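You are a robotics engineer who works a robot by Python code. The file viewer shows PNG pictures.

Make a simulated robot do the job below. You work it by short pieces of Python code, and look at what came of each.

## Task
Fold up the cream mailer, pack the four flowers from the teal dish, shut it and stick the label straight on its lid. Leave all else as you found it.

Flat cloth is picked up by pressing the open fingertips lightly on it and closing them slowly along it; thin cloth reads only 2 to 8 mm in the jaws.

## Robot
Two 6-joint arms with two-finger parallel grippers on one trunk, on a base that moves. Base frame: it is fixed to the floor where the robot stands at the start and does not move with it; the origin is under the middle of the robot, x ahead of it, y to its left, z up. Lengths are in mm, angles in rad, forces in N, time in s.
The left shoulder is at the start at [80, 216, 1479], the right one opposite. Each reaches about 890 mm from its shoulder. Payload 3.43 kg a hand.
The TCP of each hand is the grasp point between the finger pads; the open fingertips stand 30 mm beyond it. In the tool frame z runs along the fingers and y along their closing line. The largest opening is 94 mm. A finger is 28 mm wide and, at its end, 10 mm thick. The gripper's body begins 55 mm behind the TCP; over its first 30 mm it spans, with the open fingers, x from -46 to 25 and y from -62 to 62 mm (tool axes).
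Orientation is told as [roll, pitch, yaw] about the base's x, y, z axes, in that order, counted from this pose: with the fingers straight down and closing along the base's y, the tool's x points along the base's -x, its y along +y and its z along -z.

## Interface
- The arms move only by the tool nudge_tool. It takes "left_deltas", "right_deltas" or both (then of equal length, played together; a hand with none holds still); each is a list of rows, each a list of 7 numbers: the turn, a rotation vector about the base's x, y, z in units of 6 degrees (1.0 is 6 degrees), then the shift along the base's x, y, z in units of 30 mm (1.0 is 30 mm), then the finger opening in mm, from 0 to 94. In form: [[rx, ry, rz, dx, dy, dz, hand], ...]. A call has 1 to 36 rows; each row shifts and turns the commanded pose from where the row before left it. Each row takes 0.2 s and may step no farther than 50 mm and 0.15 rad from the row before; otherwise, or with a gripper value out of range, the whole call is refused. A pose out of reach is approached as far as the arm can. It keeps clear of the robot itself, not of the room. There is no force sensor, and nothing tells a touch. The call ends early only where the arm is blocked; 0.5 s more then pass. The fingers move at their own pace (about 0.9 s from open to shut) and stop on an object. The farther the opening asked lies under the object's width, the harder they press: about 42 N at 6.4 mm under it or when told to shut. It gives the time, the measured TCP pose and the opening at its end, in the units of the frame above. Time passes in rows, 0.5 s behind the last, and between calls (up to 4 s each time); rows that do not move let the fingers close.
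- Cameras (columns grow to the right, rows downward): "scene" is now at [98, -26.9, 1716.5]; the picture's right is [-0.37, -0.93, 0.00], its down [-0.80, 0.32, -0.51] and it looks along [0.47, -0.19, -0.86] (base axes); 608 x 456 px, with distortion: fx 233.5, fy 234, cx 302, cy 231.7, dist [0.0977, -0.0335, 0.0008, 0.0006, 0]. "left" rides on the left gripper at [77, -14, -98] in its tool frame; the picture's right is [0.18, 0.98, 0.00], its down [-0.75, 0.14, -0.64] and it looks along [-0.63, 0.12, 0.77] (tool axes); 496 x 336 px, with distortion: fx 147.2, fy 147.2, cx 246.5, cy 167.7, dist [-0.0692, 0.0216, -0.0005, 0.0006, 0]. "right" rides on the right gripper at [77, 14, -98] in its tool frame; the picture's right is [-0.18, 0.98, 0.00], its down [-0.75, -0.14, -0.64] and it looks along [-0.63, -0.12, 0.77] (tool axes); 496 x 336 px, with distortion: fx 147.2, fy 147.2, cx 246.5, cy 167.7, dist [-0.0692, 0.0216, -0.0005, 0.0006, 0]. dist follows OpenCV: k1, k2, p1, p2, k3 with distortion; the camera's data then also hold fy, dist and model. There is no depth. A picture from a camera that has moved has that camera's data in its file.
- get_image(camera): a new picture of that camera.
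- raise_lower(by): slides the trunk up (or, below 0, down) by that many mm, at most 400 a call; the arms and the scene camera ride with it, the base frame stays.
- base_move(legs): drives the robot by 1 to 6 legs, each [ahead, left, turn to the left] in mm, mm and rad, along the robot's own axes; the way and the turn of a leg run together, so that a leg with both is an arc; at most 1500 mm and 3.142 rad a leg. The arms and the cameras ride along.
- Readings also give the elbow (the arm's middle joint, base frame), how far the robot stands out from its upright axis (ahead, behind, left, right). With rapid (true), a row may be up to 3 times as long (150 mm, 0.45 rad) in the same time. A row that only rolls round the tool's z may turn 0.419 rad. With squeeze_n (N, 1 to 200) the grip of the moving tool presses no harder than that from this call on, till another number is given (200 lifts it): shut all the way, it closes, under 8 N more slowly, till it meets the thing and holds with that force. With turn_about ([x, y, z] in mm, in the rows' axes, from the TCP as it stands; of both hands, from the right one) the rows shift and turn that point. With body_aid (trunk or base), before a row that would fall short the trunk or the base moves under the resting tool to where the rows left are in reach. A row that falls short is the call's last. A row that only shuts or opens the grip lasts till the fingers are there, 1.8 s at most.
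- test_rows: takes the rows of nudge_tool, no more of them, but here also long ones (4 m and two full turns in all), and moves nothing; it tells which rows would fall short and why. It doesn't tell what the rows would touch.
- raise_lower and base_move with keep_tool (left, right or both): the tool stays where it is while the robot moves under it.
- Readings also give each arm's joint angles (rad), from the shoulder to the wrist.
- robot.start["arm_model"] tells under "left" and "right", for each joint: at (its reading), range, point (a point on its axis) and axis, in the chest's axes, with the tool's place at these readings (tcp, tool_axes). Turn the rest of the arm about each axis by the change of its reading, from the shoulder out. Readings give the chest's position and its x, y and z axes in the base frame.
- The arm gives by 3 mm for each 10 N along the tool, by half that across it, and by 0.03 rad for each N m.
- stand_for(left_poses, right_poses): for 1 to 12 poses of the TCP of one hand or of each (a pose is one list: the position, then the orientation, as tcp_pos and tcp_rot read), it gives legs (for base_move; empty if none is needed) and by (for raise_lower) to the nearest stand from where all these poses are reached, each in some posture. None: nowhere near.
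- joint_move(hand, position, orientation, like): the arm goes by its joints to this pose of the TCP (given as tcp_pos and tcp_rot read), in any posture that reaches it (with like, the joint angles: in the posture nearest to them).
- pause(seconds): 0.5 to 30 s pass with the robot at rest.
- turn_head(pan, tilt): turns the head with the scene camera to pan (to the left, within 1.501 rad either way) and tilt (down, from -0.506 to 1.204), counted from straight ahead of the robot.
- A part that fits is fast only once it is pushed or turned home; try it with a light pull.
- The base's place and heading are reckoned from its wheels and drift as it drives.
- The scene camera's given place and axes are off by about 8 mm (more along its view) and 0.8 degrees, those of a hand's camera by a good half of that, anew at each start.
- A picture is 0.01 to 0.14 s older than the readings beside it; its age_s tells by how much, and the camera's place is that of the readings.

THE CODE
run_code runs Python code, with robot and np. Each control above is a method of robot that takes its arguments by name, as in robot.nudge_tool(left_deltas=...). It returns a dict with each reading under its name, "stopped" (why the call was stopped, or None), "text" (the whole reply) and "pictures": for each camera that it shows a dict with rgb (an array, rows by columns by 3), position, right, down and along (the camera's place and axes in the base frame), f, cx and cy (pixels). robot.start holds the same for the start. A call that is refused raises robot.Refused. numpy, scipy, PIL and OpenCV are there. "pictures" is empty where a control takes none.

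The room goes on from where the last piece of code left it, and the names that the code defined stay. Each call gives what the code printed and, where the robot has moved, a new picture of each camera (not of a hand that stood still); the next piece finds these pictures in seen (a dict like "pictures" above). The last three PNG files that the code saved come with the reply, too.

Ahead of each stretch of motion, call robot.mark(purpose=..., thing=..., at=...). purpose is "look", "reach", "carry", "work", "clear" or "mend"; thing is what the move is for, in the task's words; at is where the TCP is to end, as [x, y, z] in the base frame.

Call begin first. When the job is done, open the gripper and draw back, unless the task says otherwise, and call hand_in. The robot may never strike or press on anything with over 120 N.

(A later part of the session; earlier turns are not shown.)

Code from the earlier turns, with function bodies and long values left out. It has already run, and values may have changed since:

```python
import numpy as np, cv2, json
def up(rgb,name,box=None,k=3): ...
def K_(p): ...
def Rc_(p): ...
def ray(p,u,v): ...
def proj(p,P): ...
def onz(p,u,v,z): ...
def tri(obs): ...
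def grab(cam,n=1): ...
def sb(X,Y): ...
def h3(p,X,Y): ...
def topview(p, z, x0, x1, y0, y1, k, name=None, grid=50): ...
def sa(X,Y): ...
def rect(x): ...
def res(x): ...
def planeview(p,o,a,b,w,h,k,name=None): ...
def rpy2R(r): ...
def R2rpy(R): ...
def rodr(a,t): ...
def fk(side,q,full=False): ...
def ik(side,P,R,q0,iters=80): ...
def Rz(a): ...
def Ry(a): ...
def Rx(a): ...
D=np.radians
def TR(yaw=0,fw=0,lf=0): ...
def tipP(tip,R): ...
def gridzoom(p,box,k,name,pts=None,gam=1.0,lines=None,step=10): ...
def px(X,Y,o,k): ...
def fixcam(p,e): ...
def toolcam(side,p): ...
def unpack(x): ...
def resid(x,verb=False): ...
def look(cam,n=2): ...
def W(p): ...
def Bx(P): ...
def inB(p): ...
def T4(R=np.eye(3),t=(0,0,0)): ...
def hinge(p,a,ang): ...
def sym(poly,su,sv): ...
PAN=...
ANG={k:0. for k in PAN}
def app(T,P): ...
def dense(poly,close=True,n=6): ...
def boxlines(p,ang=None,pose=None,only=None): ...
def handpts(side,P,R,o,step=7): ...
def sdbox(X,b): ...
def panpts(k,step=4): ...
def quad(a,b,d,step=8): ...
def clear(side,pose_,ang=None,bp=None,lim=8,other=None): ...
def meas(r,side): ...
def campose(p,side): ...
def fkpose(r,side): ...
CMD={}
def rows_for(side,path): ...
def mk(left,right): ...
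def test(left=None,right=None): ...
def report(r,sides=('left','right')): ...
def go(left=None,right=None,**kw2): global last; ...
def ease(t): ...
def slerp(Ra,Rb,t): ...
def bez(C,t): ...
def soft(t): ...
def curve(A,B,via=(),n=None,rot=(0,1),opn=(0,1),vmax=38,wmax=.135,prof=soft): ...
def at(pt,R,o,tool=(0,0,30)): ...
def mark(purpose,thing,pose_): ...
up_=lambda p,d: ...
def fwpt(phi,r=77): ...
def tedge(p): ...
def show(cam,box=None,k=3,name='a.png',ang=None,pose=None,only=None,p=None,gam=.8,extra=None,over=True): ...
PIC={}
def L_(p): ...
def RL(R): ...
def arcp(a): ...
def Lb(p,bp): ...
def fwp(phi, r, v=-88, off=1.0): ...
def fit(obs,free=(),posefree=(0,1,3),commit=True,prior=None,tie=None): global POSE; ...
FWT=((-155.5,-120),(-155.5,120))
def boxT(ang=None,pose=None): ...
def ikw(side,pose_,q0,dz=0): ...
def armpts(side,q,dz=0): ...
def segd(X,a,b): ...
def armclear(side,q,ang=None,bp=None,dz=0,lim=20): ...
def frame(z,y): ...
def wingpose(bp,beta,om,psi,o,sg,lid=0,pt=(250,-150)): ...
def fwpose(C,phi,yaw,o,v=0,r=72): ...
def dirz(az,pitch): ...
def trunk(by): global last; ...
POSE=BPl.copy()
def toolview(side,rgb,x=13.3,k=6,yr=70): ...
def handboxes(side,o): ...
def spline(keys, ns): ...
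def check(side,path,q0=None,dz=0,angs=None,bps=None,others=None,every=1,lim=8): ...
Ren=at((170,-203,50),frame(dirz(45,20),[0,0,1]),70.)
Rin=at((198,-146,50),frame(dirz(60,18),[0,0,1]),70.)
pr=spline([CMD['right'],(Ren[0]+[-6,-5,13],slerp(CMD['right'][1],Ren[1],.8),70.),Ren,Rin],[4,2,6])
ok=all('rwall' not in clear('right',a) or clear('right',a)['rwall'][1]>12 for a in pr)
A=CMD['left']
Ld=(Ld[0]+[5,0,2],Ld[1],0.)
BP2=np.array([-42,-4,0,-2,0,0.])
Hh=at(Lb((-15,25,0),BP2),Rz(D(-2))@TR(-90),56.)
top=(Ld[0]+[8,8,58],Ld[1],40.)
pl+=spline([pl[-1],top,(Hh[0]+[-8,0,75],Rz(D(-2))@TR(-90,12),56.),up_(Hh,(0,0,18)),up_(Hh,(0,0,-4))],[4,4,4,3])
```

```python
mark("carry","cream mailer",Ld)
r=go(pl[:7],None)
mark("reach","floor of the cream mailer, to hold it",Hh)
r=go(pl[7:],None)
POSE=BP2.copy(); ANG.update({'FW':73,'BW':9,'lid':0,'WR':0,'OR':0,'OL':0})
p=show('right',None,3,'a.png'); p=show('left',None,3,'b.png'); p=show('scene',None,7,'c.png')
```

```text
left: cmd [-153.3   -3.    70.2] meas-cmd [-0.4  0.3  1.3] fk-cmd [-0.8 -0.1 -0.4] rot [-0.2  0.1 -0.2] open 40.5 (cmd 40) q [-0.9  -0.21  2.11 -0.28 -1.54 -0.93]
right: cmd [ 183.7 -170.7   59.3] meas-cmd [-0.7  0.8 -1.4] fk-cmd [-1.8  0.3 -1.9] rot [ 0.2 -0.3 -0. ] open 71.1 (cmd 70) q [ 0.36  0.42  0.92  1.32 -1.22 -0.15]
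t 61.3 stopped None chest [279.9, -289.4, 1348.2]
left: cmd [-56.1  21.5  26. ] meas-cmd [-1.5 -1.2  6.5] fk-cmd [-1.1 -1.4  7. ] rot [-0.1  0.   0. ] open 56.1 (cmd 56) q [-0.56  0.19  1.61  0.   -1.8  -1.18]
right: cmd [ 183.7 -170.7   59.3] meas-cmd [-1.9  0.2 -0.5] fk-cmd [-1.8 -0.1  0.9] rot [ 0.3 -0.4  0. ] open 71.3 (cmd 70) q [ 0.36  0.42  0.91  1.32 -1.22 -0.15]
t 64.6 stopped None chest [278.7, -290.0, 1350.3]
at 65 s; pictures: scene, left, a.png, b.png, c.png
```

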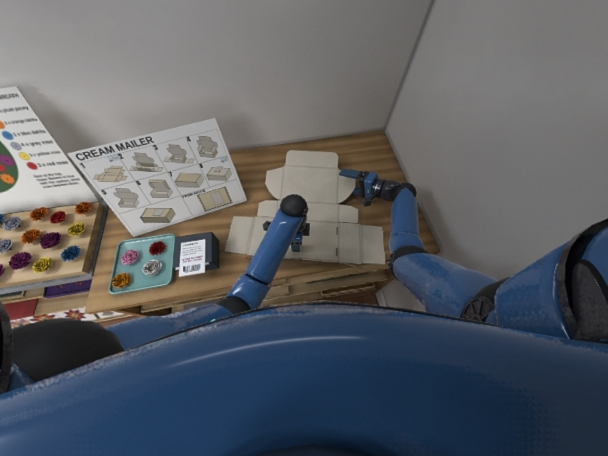

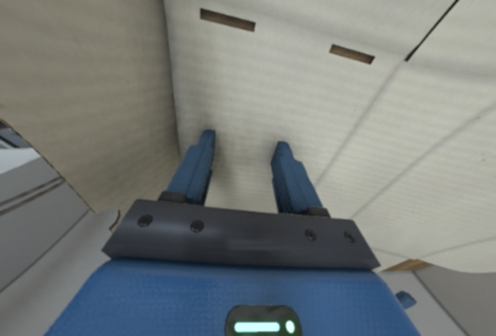

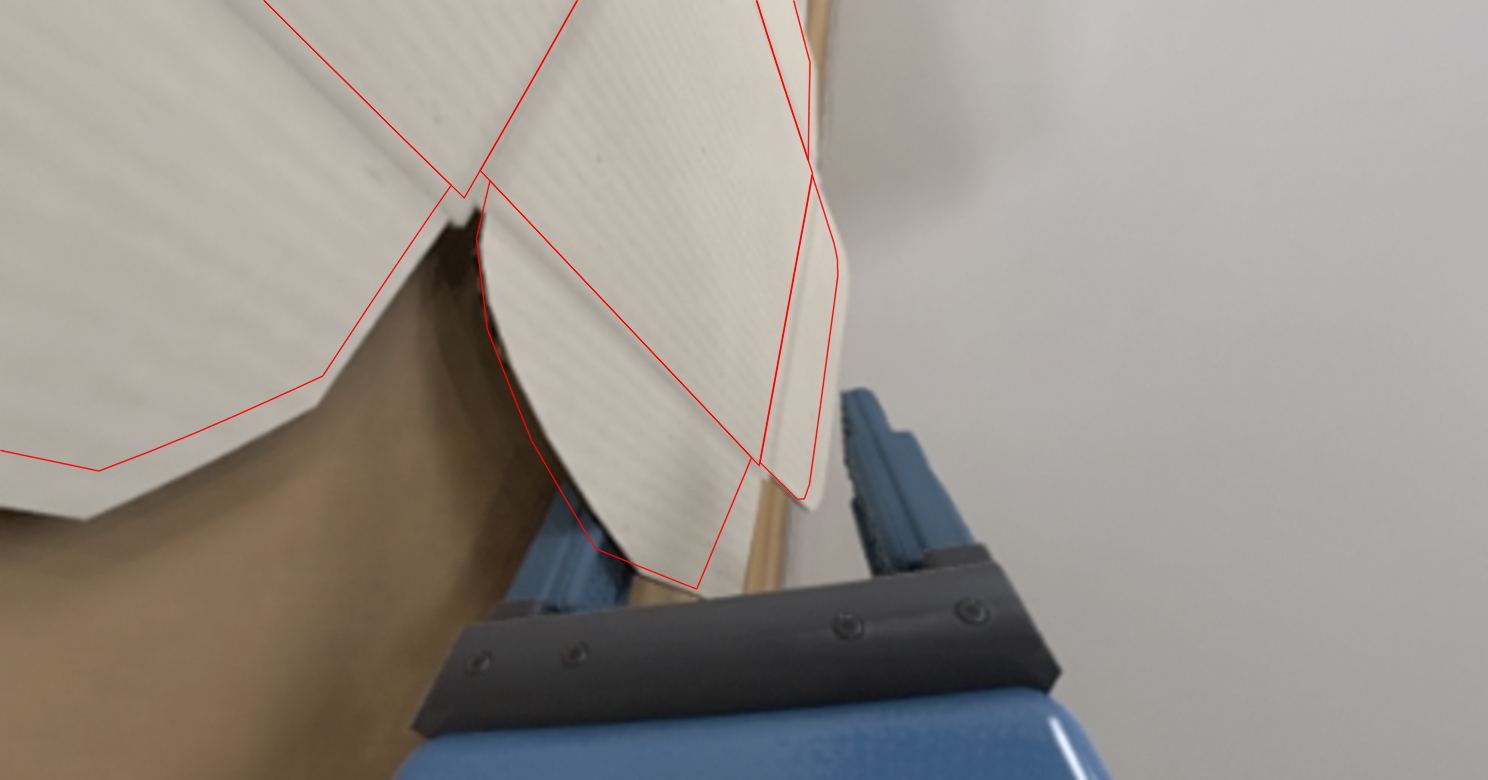

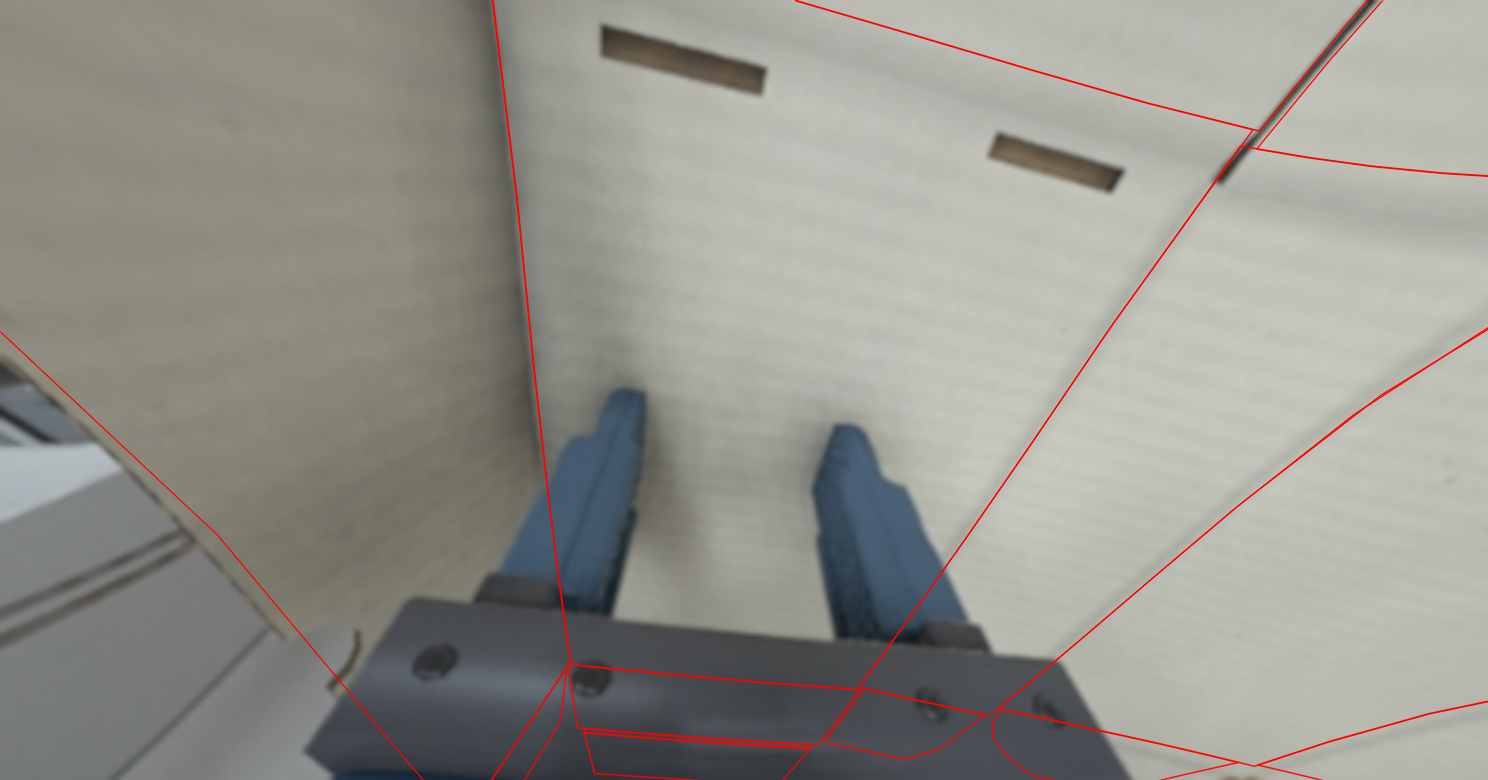

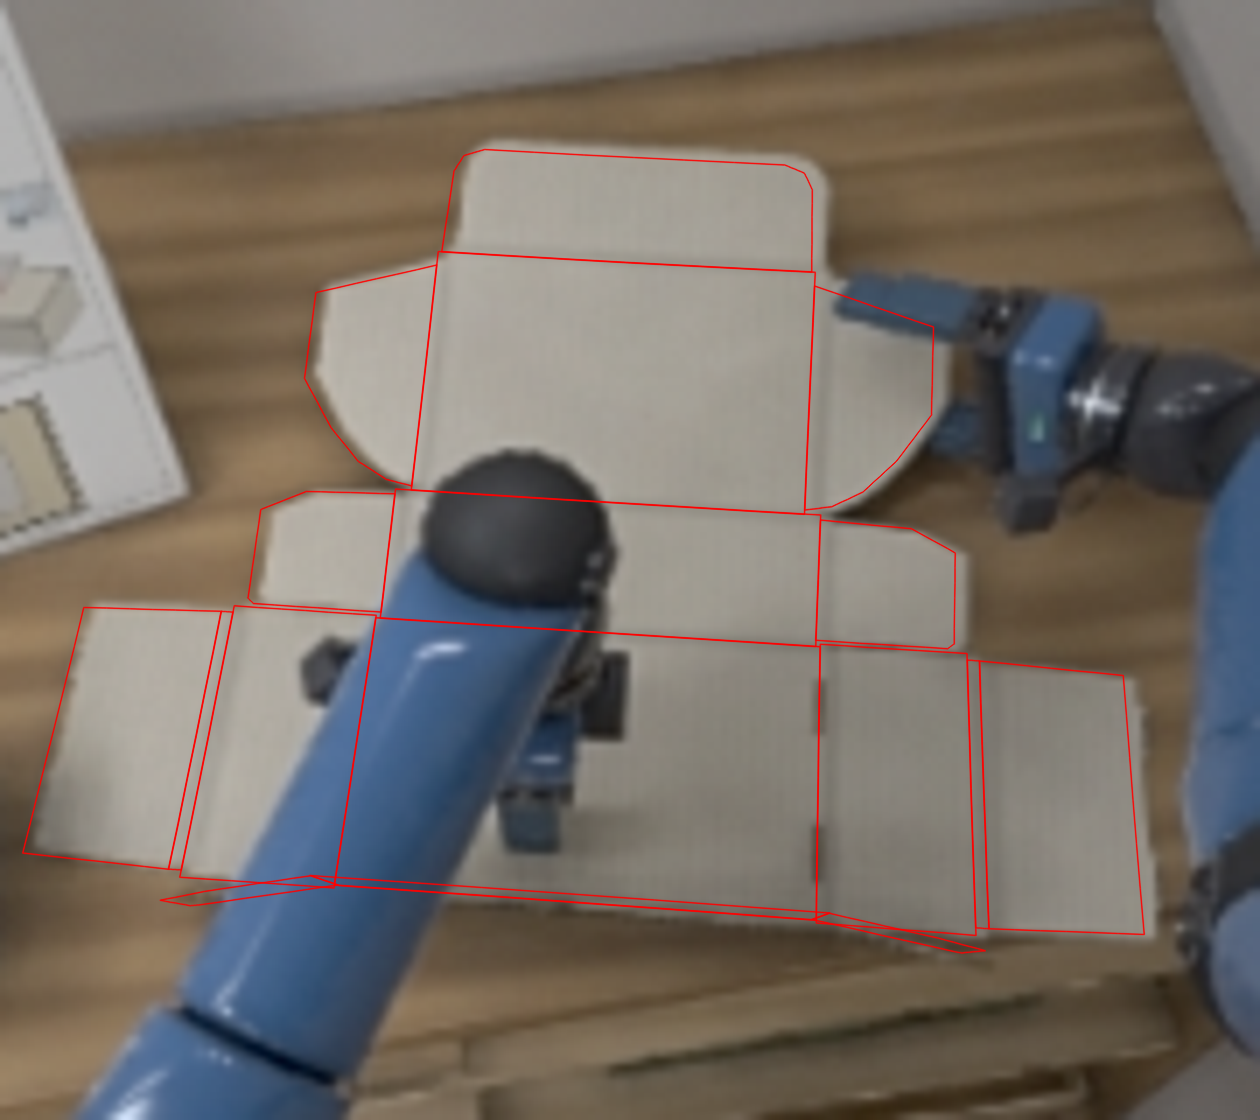

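```python
fit([(PIC['right'],(0,0),3,[('BER',(138.5,-194.5),(86,520)),('BER',(151.4,-170.3),(317,406)),('WR',(222,-180),(637,574)),('lid',(310,-111),(770,478)),('tuck',(376,-102),(812,508)),('lid',(158,-111),(477,207))]),
 (PIC['left'],(0,0),3,[('floor',(-57.7,116.6),(602,40)),('floor',(-25.3,116.6),(764,81)),('floor',(25.3,116.6),(993,145)),('floor',(57.7,116.6),(1118,181)),('floor',(80.7,120.4),(1220,182)),('FW',FWT,(130,475)),('FW',FWT,(260,608))]),
 (PIC['scene'],(220,130),7,[('floor',(57.7,-116.6),(819,680)),('floor',(25.3,-116.6),(818,735)),('floor',(-25.3,-116.6),(818,827)),('floor',(-57.7,-116.6),(816,883)),('IR',(72.6,-283.5),(1136,679)),('IR',(-72.6,-283.5),(1158,939)),('WL',(278,180),(323,286)),('WL',(222,180),(312,373)),('IL',(72.6,283.5),(90,606))])],
 free=['BW','lid','WR','FW'],posefree=(0,1,3))
seq=[(20,14,27,30),(30,14,24,9),(45,12,14,9),(62,8,2,9),(79,4,-11,9),(95,0,-22,9)]
keys=[CMD['right']]+[wingpose(POSE,b_,om,ps,o,1,pt=(246,-152)) for b_,om,ps,o in seq]
ns=[4,3,3,4,4,4]; pr=spline(keys,ns)
tt=np.r_[0,np.cumsum(ns)]; angs=[{'BW':np.interp(i+1,tt,[10]+[s[0] for s in seq]),'WR':np.interp(i+1,tt,[2]+[s[1] for s in seq])} for i in range(len(pr))]
qr=check('right',pr,angs=angs,others=CMD['left'],every=2)
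print(clear('left',CMD['left'],{'BW':95},lim=20))
test(None,pr)
```

```text
pose [-41.8 -10.5   0.   -1.7   0.    0. ] {'BW': 9.5, 'lid': 1.5, 'WR': 12.2, 'FW': 64.8} res [-0.3 -1.  -0.8  0.8 -0.2 -2.5 -0.9 -1.1  1.  -0.9  0.9 -3.1  2.1  2.8
  1.5  1.9 -0.1  0.   0.5 -0.4 -0.3 -0.4 -0.2  0.3  0.1 -0.2  0.2 -0.3
  0.1 -0.9  0.3 -0.5 -0.3 -0.8 -0.1 -1.  -0.   0.5  0.   0.6  0.6  0.6
  0.   0.   0.1 -0.1]
r 0 [ 184. -170.   59.] o60 q [ 0.36  0.43  0.85  1.41 -1.2  -0.33]  dq0.18 WR:f-b=-1 table:body=10
r 2 [ 187. -169.   62.] o40 q [ 0.36  0.48  0.67  1.61 -1.23 -0.74]  dq0.20 table:blue=1
r 4 [ 184. -168.   73.] o23 q [ 0.37  0.5   0.62  1.7  -1.28 -0.95]  dq0.06 BER:cam=7 WR:f+b=3 table:blue=3
r 6 [ 173. -168.   92.] o9 q [ 0.38  0.44  0.77  1.68 -1.33 -0.95]  dq0.08 lid:f+=8 WR:f+b=-1
r 8 [ 155. -168.  114.] o9 q [ 0.39  0.41  0.88  1.64 -1.44 -1.01]  dq0.06 lid:f+=8 WR:f+b=-1
r 10 [ 135. -167.  132.] o9 q [ 0.41  0.4   0.96  1.6  -1.56 -1.09]  dq0.06 WR:f+b=-0 rwall:wrist=23
r 12 [ 116. -167.  145.] o9 q [ 0.42  0.38  1.06  1.55 -1.65 -1.15]  dq0.05 WR:f+b=-1 rwall:wrist=23
r 14 [  97. -166.  155.] o9 q [ 0.42  0.35  1.17  1.49 -1.72 -1.21]  dq0.06 WR:f+b=-2
r 16 [  75. -166.  162.] o9 q [ 0.43  0.31  1.31  1.42 -1.79 -1.28]  dq0.07 WR:f+b=-3
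r 18 [  47. -165.  166.] o9 q [ 0.43  0.24  1.48  1.35 -1.85 -1.36]  dq0.09 WR:f-b=1
r 20 [  22. -164.  167.] o9 q [ 0.44  0.17  1.63  1.28 -1.88 -1.44]  dq0.07 WR:f-b=-2
r 21 [  18. -164.  167.] o9 q [ 0.43  0.16  1.68  1.25 -1.88 -1.5 ]  dq0.05 WR:f+b=-2
{'floor': ('f+', -4.0), 'lid': ('blue', 15.3)}
right_deltas 22 rows, max step 14.8 mm 0.136 rad
every row is in reach
at 65 s; pictures: scene
```

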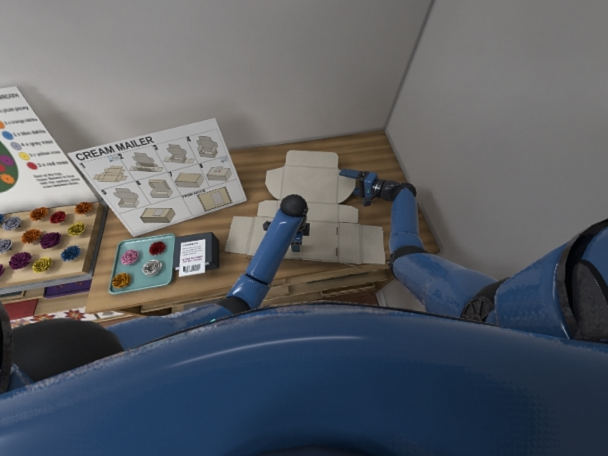

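```python
def wingp(b_,om,ps,o,lead=0,pt=(246,-152),bp=None,inw=0):
    bp=POSE if bp is None else bp
    P=wingpose(bp,b_,om,ps,o,1,pt=(pt[0]-inw,pt[1]))[0]; R=wingpose(bp,b_-lead,om,ps,o,1)[1]; return (P,R,o)
seq=[(24,17,27,32,8),(33,16,23,9,5),(47,13,13,9,5),(63,8,1,9,6),(79,4,-11,9,6),(95,0,-22,9,6)]
keys=[CMD['right']]+[wingp(*s) for s in seq]
ns=[4,3,3,4,4,4]; pr=spline(keys,ns)
tt=np.r_[0,np.cumsum(ns)]; angs=[{'BW':np.interp(i+1,tt,[10]+[s[0] for s in seq]),'WR':np.interp(i+1,tt,[12]+[s[1] for s in seq])} for i in range(len(pr))]
qr=check('right',pr[:8],angs=angs,others=CMD['left'])
lowest=min(np.vstack(handpts('right',*a)[4:])[:,2].min() for a in pr); print(lowest)
if lowest>7:
    mark("work","fold up the back wall",pr[-1])
    r=go(None,pr)
    ANG.update({'BW':95,'lid':0,'WR':0})
    p=show('right',None,3,'a.png'); p=show('left',None,3,'b.png'); p=show('scene',None,7,'c.png')
```

```text
r 0 [ 184. -170.   61.] o60 q [ 0.36  0.42  0.89  1.38 -1.2  -0.28]  dq0.13 WR:f-b=7
r 1 [ 183. -169.   65.] o51 q [ 0.36  0.41  0.89  1.44 -1.2  -0.42]  dq0.13 
r 2 [ 182. -168.   72.] o42 q [ 0.36  0.4   0.89  1.49 -1.2  -0.54]  dq0.12 
r 3 [ 181. -168.   78.] o32 q [ 0.36  0.4   0.89  1.54 -1.21 -0.64]  dq0.10 
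r 4 [ 178. -167.   85.] o24 q [ 0.36  0.39  0.9   1.57 -1.23 -0.71]  dq0.07 WR:f+b=4
r 5 [ 173. -167.   92.] o17 q [ 0.37  0.38  0.92  1.59 -1.26 -0.77]  dq0.05 lid:f+=8 WR:f+b=-0
r 6 [ 167. -167.  100.] o9 q [ 0.38  0.38  0.94  1.6  -1.3  -0.81]  dq0.04 lid:f+=8 WR:f+b=-2
r 7 [ 159. -167.  109.] o9 q [ 0.39  0.37  0.96  1.6  -1.36 -0.86]  dq0.06 lid:f+=7 WR:f+b=-3
13.084746179981344
left: cmd [-56.1  21.5  26. ] meas-cmd [-1.4 -1.3  6.3] fk-cmd [-1.2 -2.2  6.9] rot [-0.2  0.1 -0.4] open 56.1 (cmd 56) q [-0.56  0.19  1.62  0.   -1.8  -1.19]
right: cmd [  18.3 -164.4  166.9] meas-cmd [-1.5 -0.1  0. ] fk-cmd [-2.3  0.8  1.2] rot [ 0.  -0.7 -0.3] open 9.9 (cmd 9) q [ 0.43  0.16  1.67  1.25 -1.91 -1.41]
t 69.5 stopped None chest [279.4, -289.9, 1349.8]
at 69 s; pictures: scene, right, a.png, b.png, c.png
```

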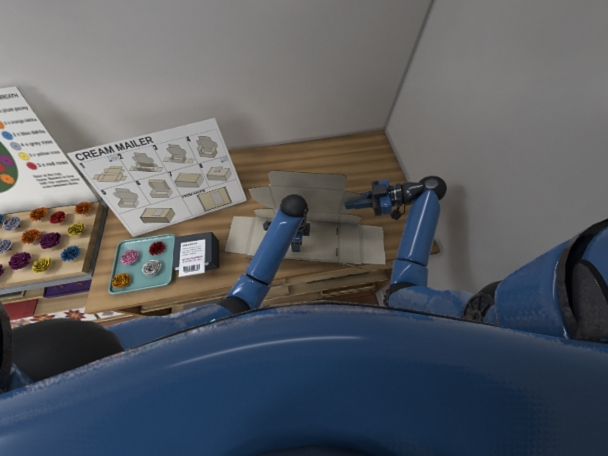

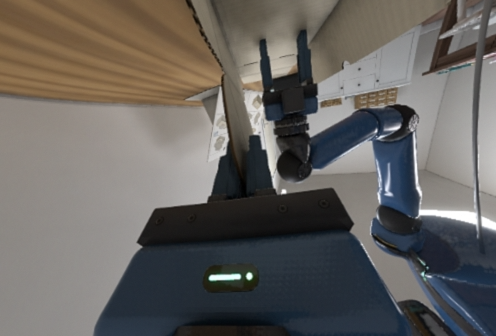

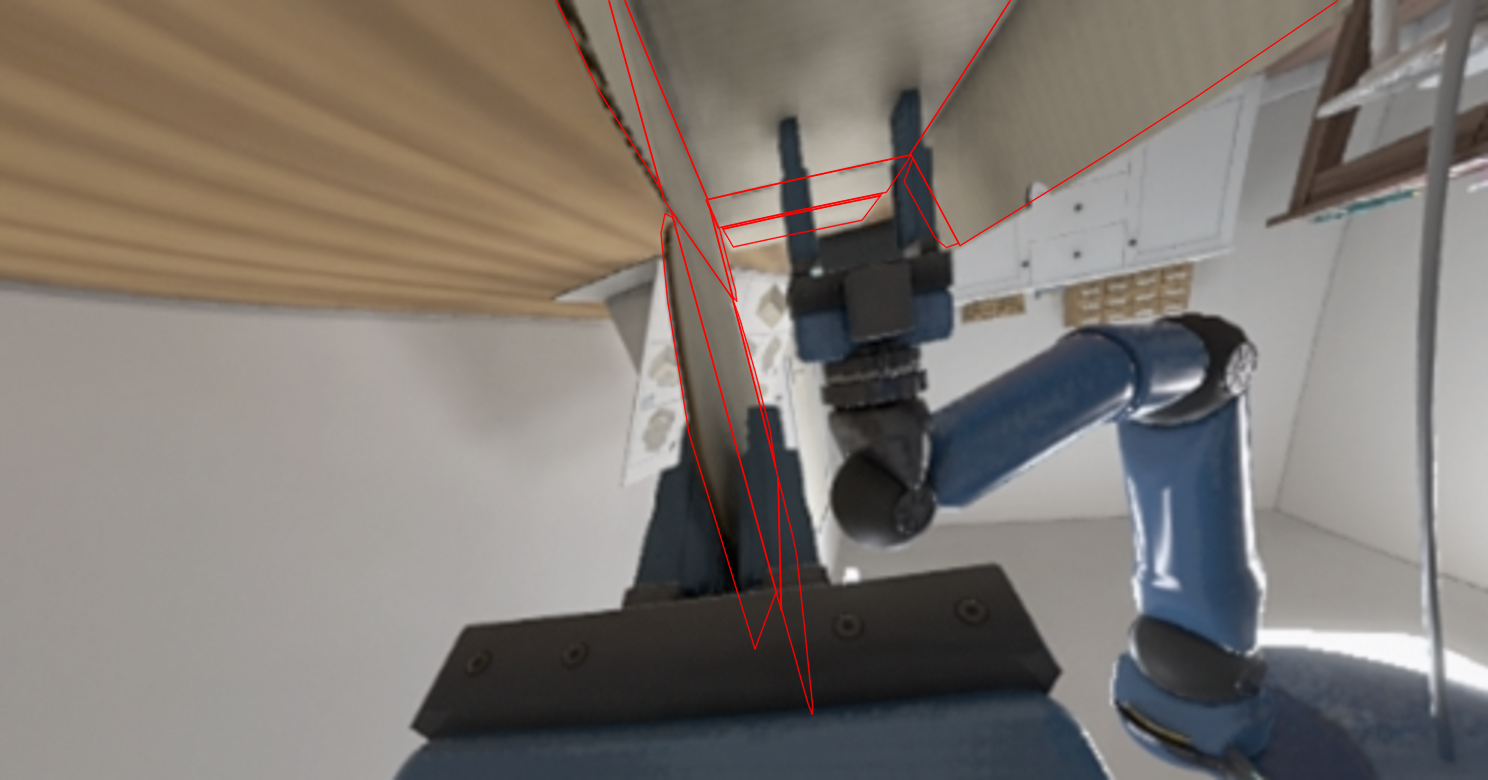

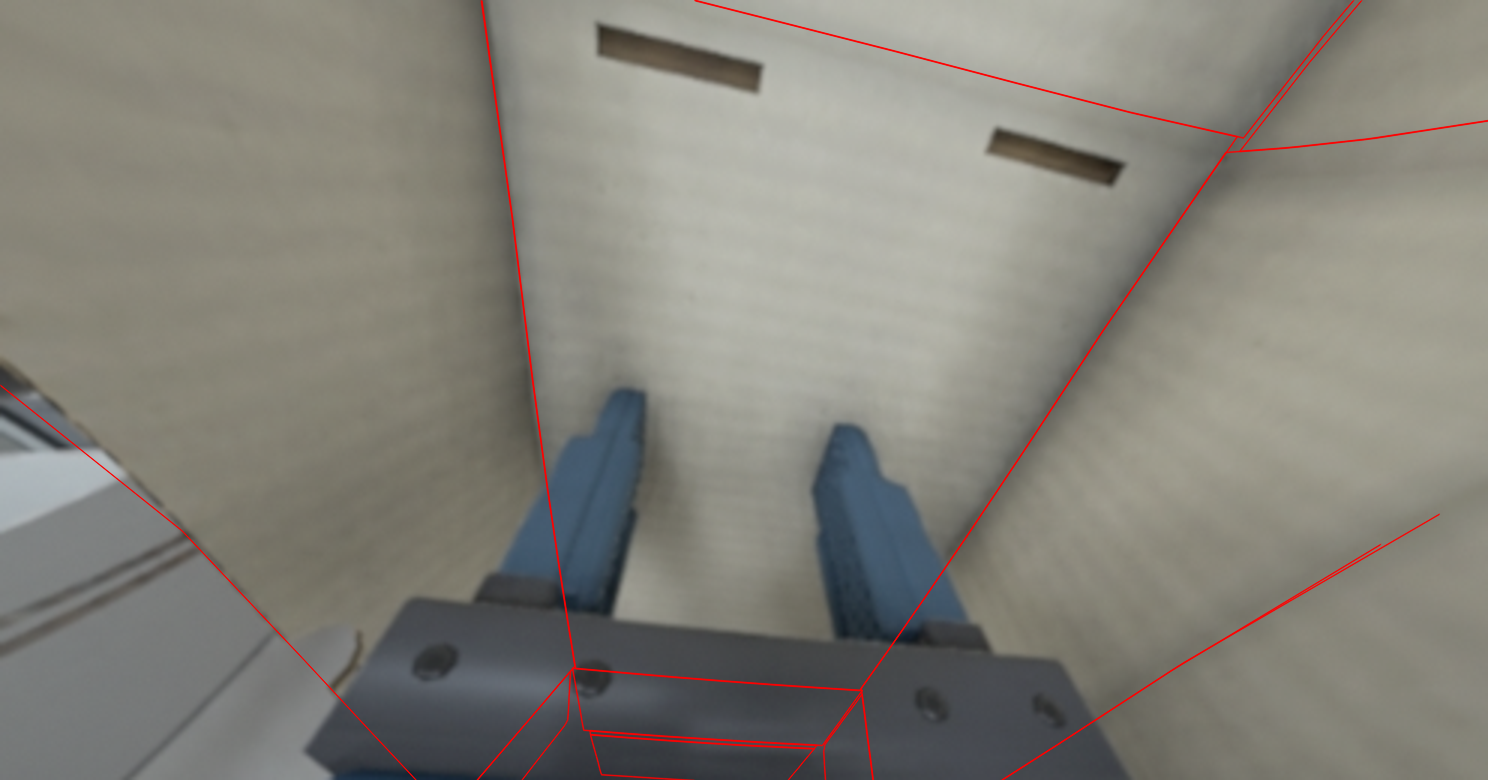

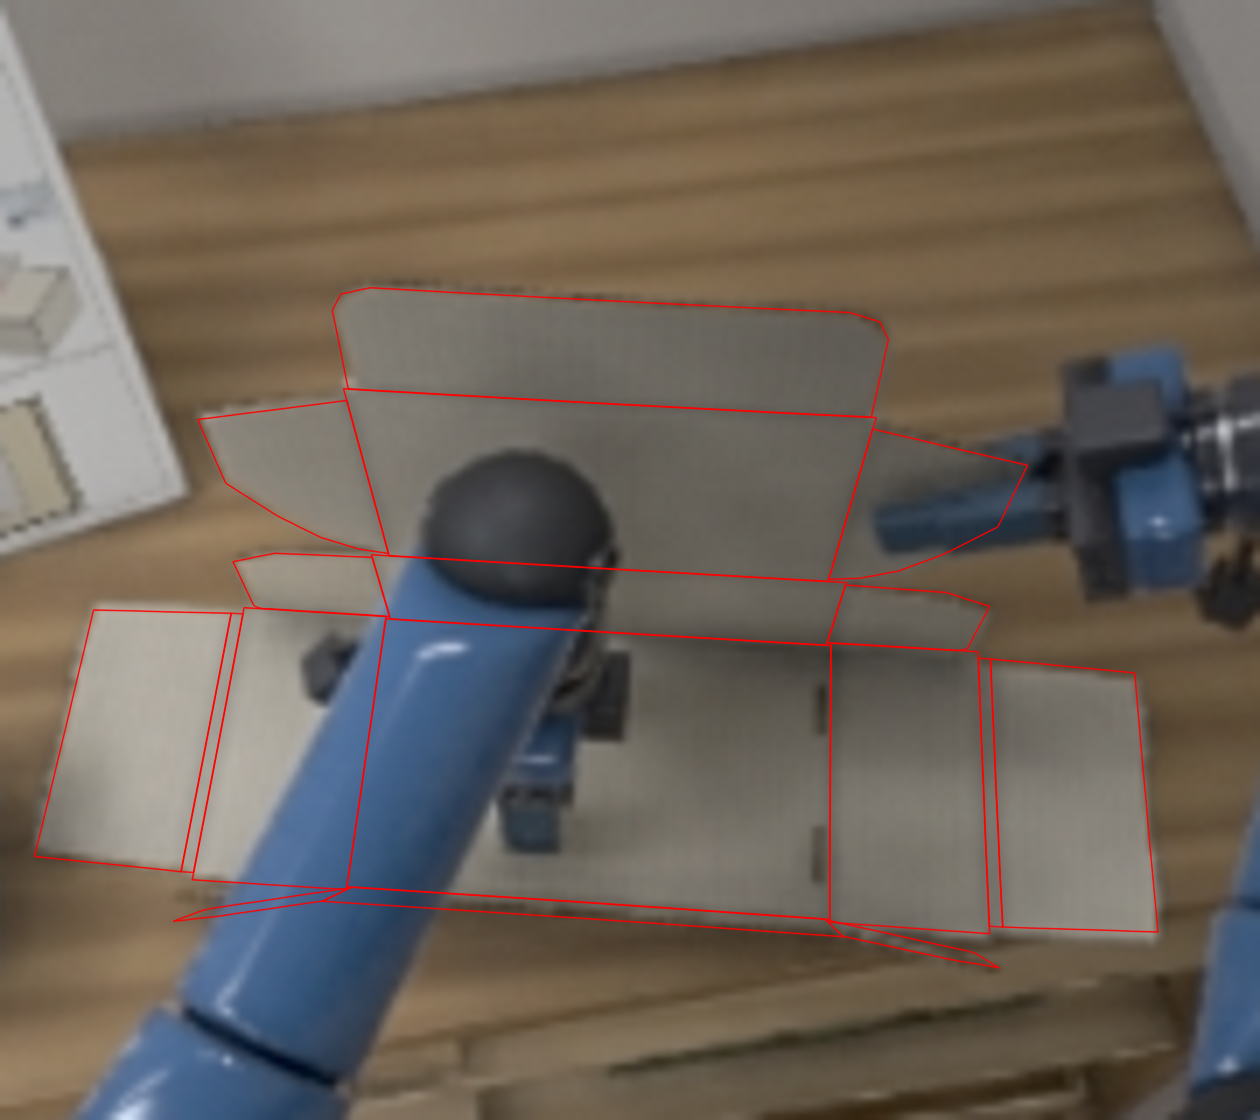

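```python
ANG['FEL']=-5
K1=wingp(99,0,-22,0,2,inw=1.5)
def earpose(k,eps,R,r,d,o,gap=13,ang=None,bp=None):
    # fingertip centre beside the outer face of an ear: r up its wall, d out from its crease
    su=-1 if k[0]=='F' else 1; sv=1 if k[-1]=='L' else -1
    a=dict(ang or {}); a[k]=eps; T=boxT(a,bp)[k]
    return at(app(T,[su*(78.5+r),sv*(120+d),-gap]),R,o)
RLe=RL(TR(-90,22,-10))
Lf=earpose('FEL',-12,RLe,32,55,6,gap=26)
A=CMD['left']
pl=spline([A,(A[0]+[-4,4,40],RL(TR(-90,6)),40.),(A[0]+[-22,30,100],RL(TR(-90,20,-3)),20.),(Lf[0]+[-12,-22,72],RLe,6.),Lf],[3,4,7,5])
bs=[99,99,100,100,101,102,103,104,106,108,111,114,118,122,126,130,133,135,136]
pr=[wingp(b_,0,-22,0,2,inw=1.5) for b_ in bs]; angs=[{'BW':b_,'lid':-2} for b_ in bs]
check('left',pl,angs=angs,others=pr,lim=15); check('right',pr,angs=angs,others=pl,every=3)
test(pl,pr)
```

```text
l 0 [-57.  22.  32.] o51 q [-0.56  0.17  1.64 -0.01 -1.78 -1.18]  dq0.02 floor:f-=1 lid:blue=13
l 1 [-58.  23.  47.] o45 q [-0.57  0.16  1.7  -0.03 -1.8  -1.18]  dq0.07 
l 2 [-60.  26.  66.] o40 q [-0.57  0.14  1.78 -0.04 -1.83 -1.18]  dq0.08 
l 3 [-62.  29.  84.] o35 q [-0.57  0.11  1.87 -0.06 -1.83 -1.18]  dq0.09 
l 4 [-64.  35. 100.] o30 q [-0.57  0.08  1.96 -0.08 -1.82 -1.19]  dq0.09 
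l 5 [-69.  42. 114.] o25 q [-0.56  0.04  2.05 -0.09 -1.8  -1.19]  dq0.09 
l 6 [-78.  52. 126.] o20 q [-0.55 -0.02  2.13 -0.09 -1.77 -1.2 ]  dq0.09 
l 7 [-92.  63. 135.] o18 q [-0.53 -0.08  2.22 -0.07 -1.75 -1.22]  dq0.08 
l 8 [-109.   77.  140.] o16 q [-0.5  -0.14  2.29 -0.05 -1.74 -1.23]  dq0.08 
l 9 [-128.   91.  142.] o14 q [-0.46 -0.21  2.36 -0.02 -1.72 -1.26]  dq0.07 
l 10 [-146.  106.  141.] o12 q [-0.41 -0.28  2.41  0.02 -1.7  -1.29]  dq0.07 
l 11 [-163.  120.  136.] o10 q [-0.35 -0.35  2.45  0.07 -1.67 -1.34]  dq0.07 
l 12 [-177.  134.  126.] o8 q [-0.28 -0.41  2.45  0.11 -1.63 -1.39]  dq0.07 
l 13 [-185.  145.  113.] o6 q [-0.21 -0.45  2.43  0.14 -1.59 -1.45]  dq0.07 
l 14 [-187.  153.   95.] o6 q [-0.16 -0.47  2.39  0.17 -1.54 -1.51]  dq0.06 
l 15 [-185.  160.   76.] o6 q [-0.13 -0.47  2.33  0.18 -1.48 -1.55]  dq0.06 
l 16 [-180.  164.   58.] o6 q [-0.11 -0.47  2.27  0.19 -1.43 -1.58]  dq0.06 FEL:f+b=13
l 17 [-175.  166.   46.] o6 q [-0.1  -0.46  2.23  0.19 -1.39 -1.6 ]  dq0.05 FEL:f+b=12
l 18 [-173.  167.   41.] o6 q [-0.09 -0.45  2.21  0.19 -1.38 -1.61]  dq0.02 FEL:f+b=12
r 0 [   7. -164.  164.] o0 q [ 0.44  0.12  1.72  1.25 -1.88 -1.53]  dq0.12 WR:f-b=-5
r 3 [   4. -164.  164.] o0 q [ 0.45  0.11  1.73  1.25 -1.88 -1.55]  dq0.00 WR:f-b=-5
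r 6 [  -4. -164.  162.] o0 q [ 0.46  0.07  1.76  1.25 -1.86 -1.6 ]  dq0.02 WR:f-b=-5
r 9 [ -18. -163.  158.] o0 q [ 0.47  0.02  1.81  1.25 -1.84 -1.69]  dq0.04 WR:f-b=-5
r 12 [ -45. -163.  147.] o0 q [ 0.51 -0.09  1.87  1.26 -1.8  -1.91]  dq0.09 WR:f-b=-5
r 15 [ -74. -162.  128.] o0 q [ 0.56 -0.2   1.89  1.29 -1.75 -2.2 ]  dq0.10 WR:f-b=-5
r 18 [ -87. -161.  116.] o0 q [ 0.59 -0.25  1.88  1.3  -1.73 -2.36]  dq0.03 WR:f-b=-5
left_deltas 19 rows, max step 24.0 mm 0.067 rad
right_deltas 19 rows, max step 11.7 mm 0.14 rad
every row is in reach
at 69 s; pictures: scene
```

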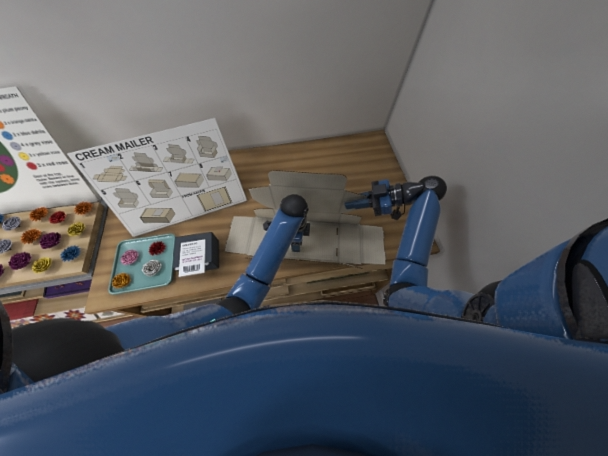

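```python
mark("work","crease the back wall",pr[-1])
K0=wingp(98,0,-22,9,3)
r=go(None,[K0,(K0[0],K0[1],0.)],squeeze_n=25)
A=CMD['left']
pl=spline([A,(A[0]+[-4,4,40],RL(TR(-90,6)),40.),(A[0]+[-22,30,100],RL(TR(-90,20,-3)),20.),(Lf[0]+[-12,-30,92],RLe,6.),(Lf[0]+[-12,0,45],RLe,6.)],[3,4,6,5])
r=go(pl,pr)
ANG.update({'BW':136,'lid':0})
p=show('right',None,3,'a.png'); p=show('left',None,3,'b.png'); p=show('scene',None,7,'c.png')
```

```text
left: cmd [-56.1  21.5  26. ] meas-cmd [-1.7 -1.6  6.2] fk-cmd [-1.3 -2.   7.1] rot [-0.2  0.1 -0.4] open 56.1 (cmd 56) q [-0.56  0.19  1.62  0.   -1.8  -1.19]
right: cmd [   9.6 -164.1  166. ] meas-cmd [-0.8  0.1 -0.1] fk-cmd [-0.8 -0.2  1.6] rot [ 0.  -1.  -0.3] open 6.2 (cmd 0) q [ 0.44  0.12  1.72  1.25 -1.88 -1.51]
t 70.3 stopped None chest [279.4, -289.7, 1349.8]
left: cmd [-185.3  166.7   85.7] meas-cmd [-0.3 -0.9 -0.5] fk-cmd [-2.3 -0.8  1.1] rot [ 0.  -0.2  0.4] open 6.8 (cmd 6) q [-0.09 -0.48  2.37  0.19 -1.5  -1.58]
right: cmd [ -86.7 -161.3  115.8] meas-cmd [-1.7 -1.2  2.5] fk-cmd [-2.7 -1.3  2.9] rot [ 0.5 -0.7  0.2] open 6.2 (cmd 0) q [ 0.6  -0.26  1.89  1.32 -1.74 -2.37]
t 74.7 stopped None chest [279.1, -290.1, 1349.0]
at 75 s; pictures: scene, right, left, a.png, b.png, c.png
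```

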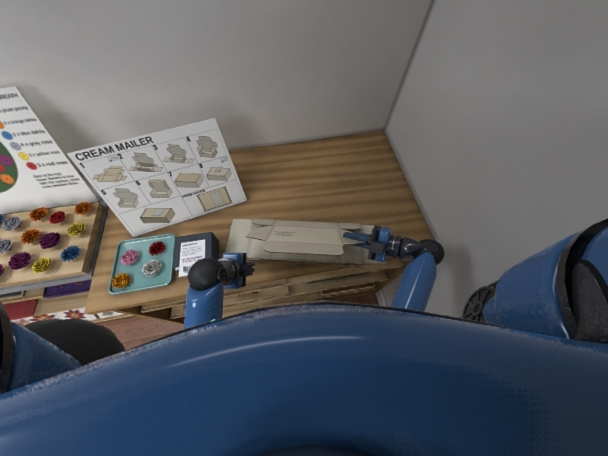

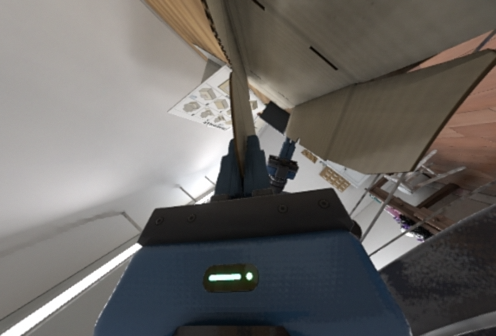

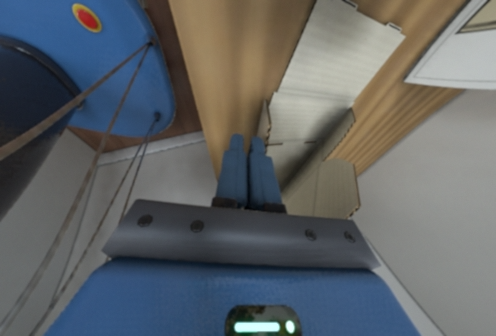

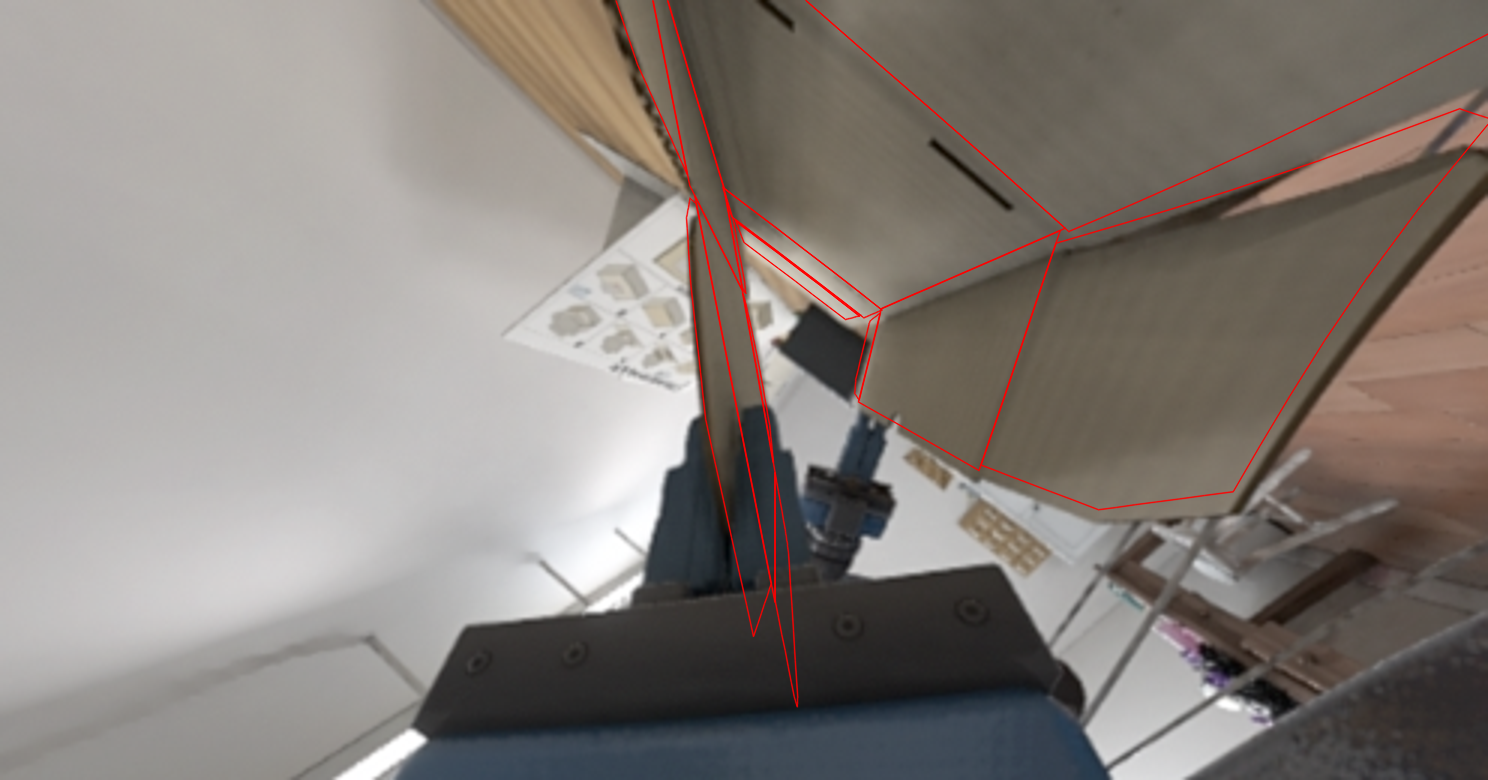

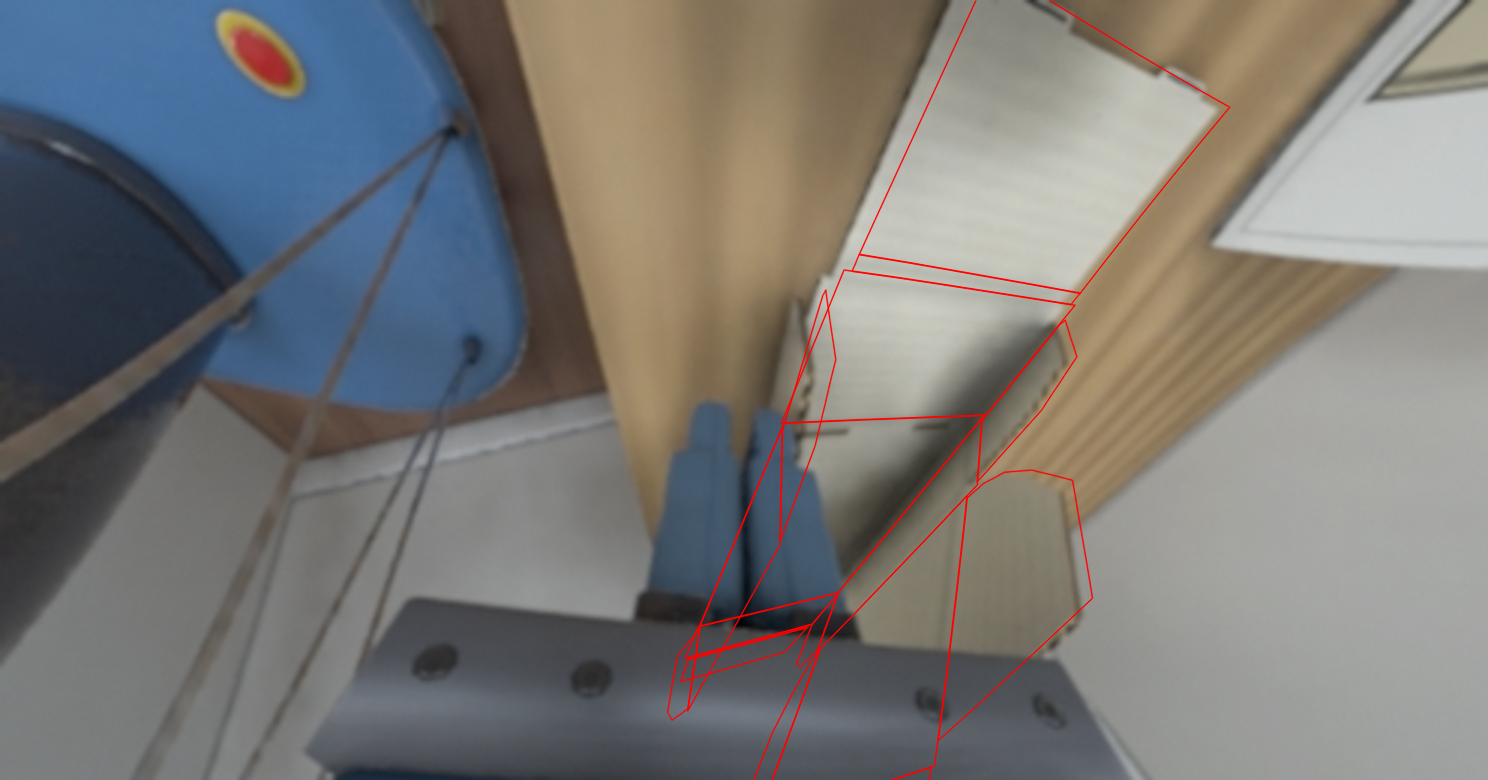

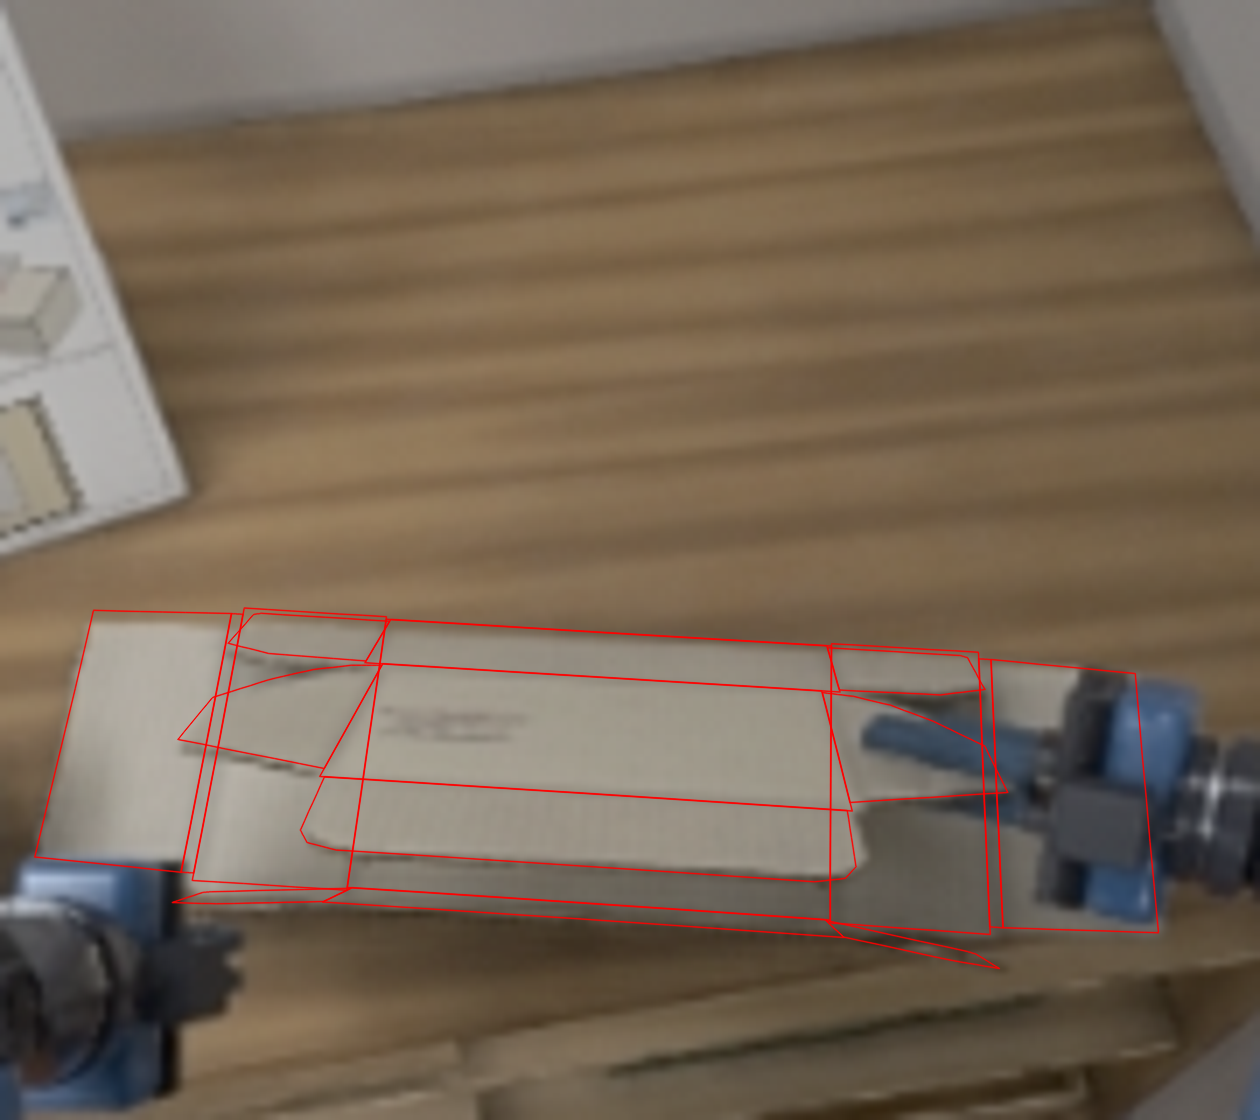

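```python
fit([(PIC['right'],(0,0),3,[('floor',(-25.3,-116.6),(932,142)),('floor',(-57.7,-116.6),(1011,208)),('floor',(25.3,-116.6),(793,27)),('floor',(-80.7,-120.4),(1064,252)),('FER',(-138.5,-194.5),(1243,513)),('FW',(-155.5,-120),(978,478)),('BER',((153.5,-120),(151.4,-170.3)),(655,120))]),
 (PIC['left'],(0,0),3,[('floor',(-25.3,116.6),(848,431)),('floor',(25.3,116.6),(915,428)),('floor',(57.7,116.6),(947,424)),('IL',(72.6,283.5),(1217,108)),('OL',(-80,201.5),(823,277)),('WL',(222,180),(1062,491)),('WL',(278,180),(1081,620)),('FEL',(-151.4,170.3),(808,375)),('BEL',(151.4,170.3),(1060,380))]),
 (PIC['scene'],(220,130),7,[('IL',(72.6,283.5),(90,622)),('WL',(278,180),(181,748)),('tuck',(365,-107),(866,857))])],
 free=['BW','lid','FW','FER','FEL'],posefree=(0,1,3))
```

```text
pose [-48.7 -10.9   0.   -1.2   0.    0. ] {'BW': 133.2, 'lid': 3.1, 'FW': 69.4, 'FER': -9.9, 'FEL': -4.5} res [ 2.9 -4.5  3.6 -3.1  3.7 -5.1  6.6 -2.7  0.1 -0.6  0.  -0.3 -0.2 -0.2
 -1.  -0.8 -1.3  0.6 -0.6  0.  -2.5  0.2 -2.5  1.8 -0.8  1.1 -2.4 -0.1
 26.4 -7.2 11.5  0.   0.4 -0.7  0.  -0.7  2.3 -0.   0.   0.  -0.   0. ]
at 75 s; pictures: none, as the robot has not moved
```

```python
ps,a=fit([(PIC['right'],(0,0),3,[('floor',(-25.3,-116.6),(932,142)),('floor',(-57.7,-116.6),(1011,208)),('floor',(25.3,-116.6),(793,27)),('FER',(-138.5,-194.5),(1243,513)),('FW',(-155.5,-120),(978,478)),('BER',((153.5,-120),(151.4,-170.3)),(655,120))]),
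 (PIC['left'],(0,0),3,[('floor',(-25.3,116.6),(848,431)),('floor',(25.3,116.6),(915,428)),('floor',(57.7,116.6),(947,424)),('IL',(72.6,283.5),(1217,108)),('OL',(-80,201.5),(823,277)),('WL',((222,180),(278,180)),(1072,560)),('FEL',(-151.4,170.3),(808,375))]),
 (PIC['scene'],(220,130),7,[('IL',(72.6,283.5),(90,622)),('WL',(278,180),(181,748)),('tuck',(365,-107),(866,857))])],
 free=['BW','lid','FW','FER','FEL'],posefree=(0,1,2,3,4,5),commit=False)
p=show('right',None,3,'a.png',p=PIC['right'],pose=ps,ang=a); p=show('left',(230,0,430,230),5,'b.png',p=PIC['left'],pose=ps,ang=a)
```

```text
pose [-47.6 -12.1   2.5  -1.3  -2.2  -0.9] {'BW': 137.3, 'lid': -5.7, 'FW': 70.0, 'FER': -10.7, 'FEL': -2.4} res [-0.1 -2.1  1.7 -1.9 -0.9 -0.  -0.2  2.5  0.3  0.7 -0.2  0.2 -0.7 -0.1
 -0.3  1.6  0.8  0.1 -0.3 -0.3 -3.   1.3 -0.2 23.7  0.4 -0.1 -1.2  0.1
 -1.3  0.7  0.  -0.1  0.  -0.   0. ]
at 75 s; pictures: a.png, b.png
```

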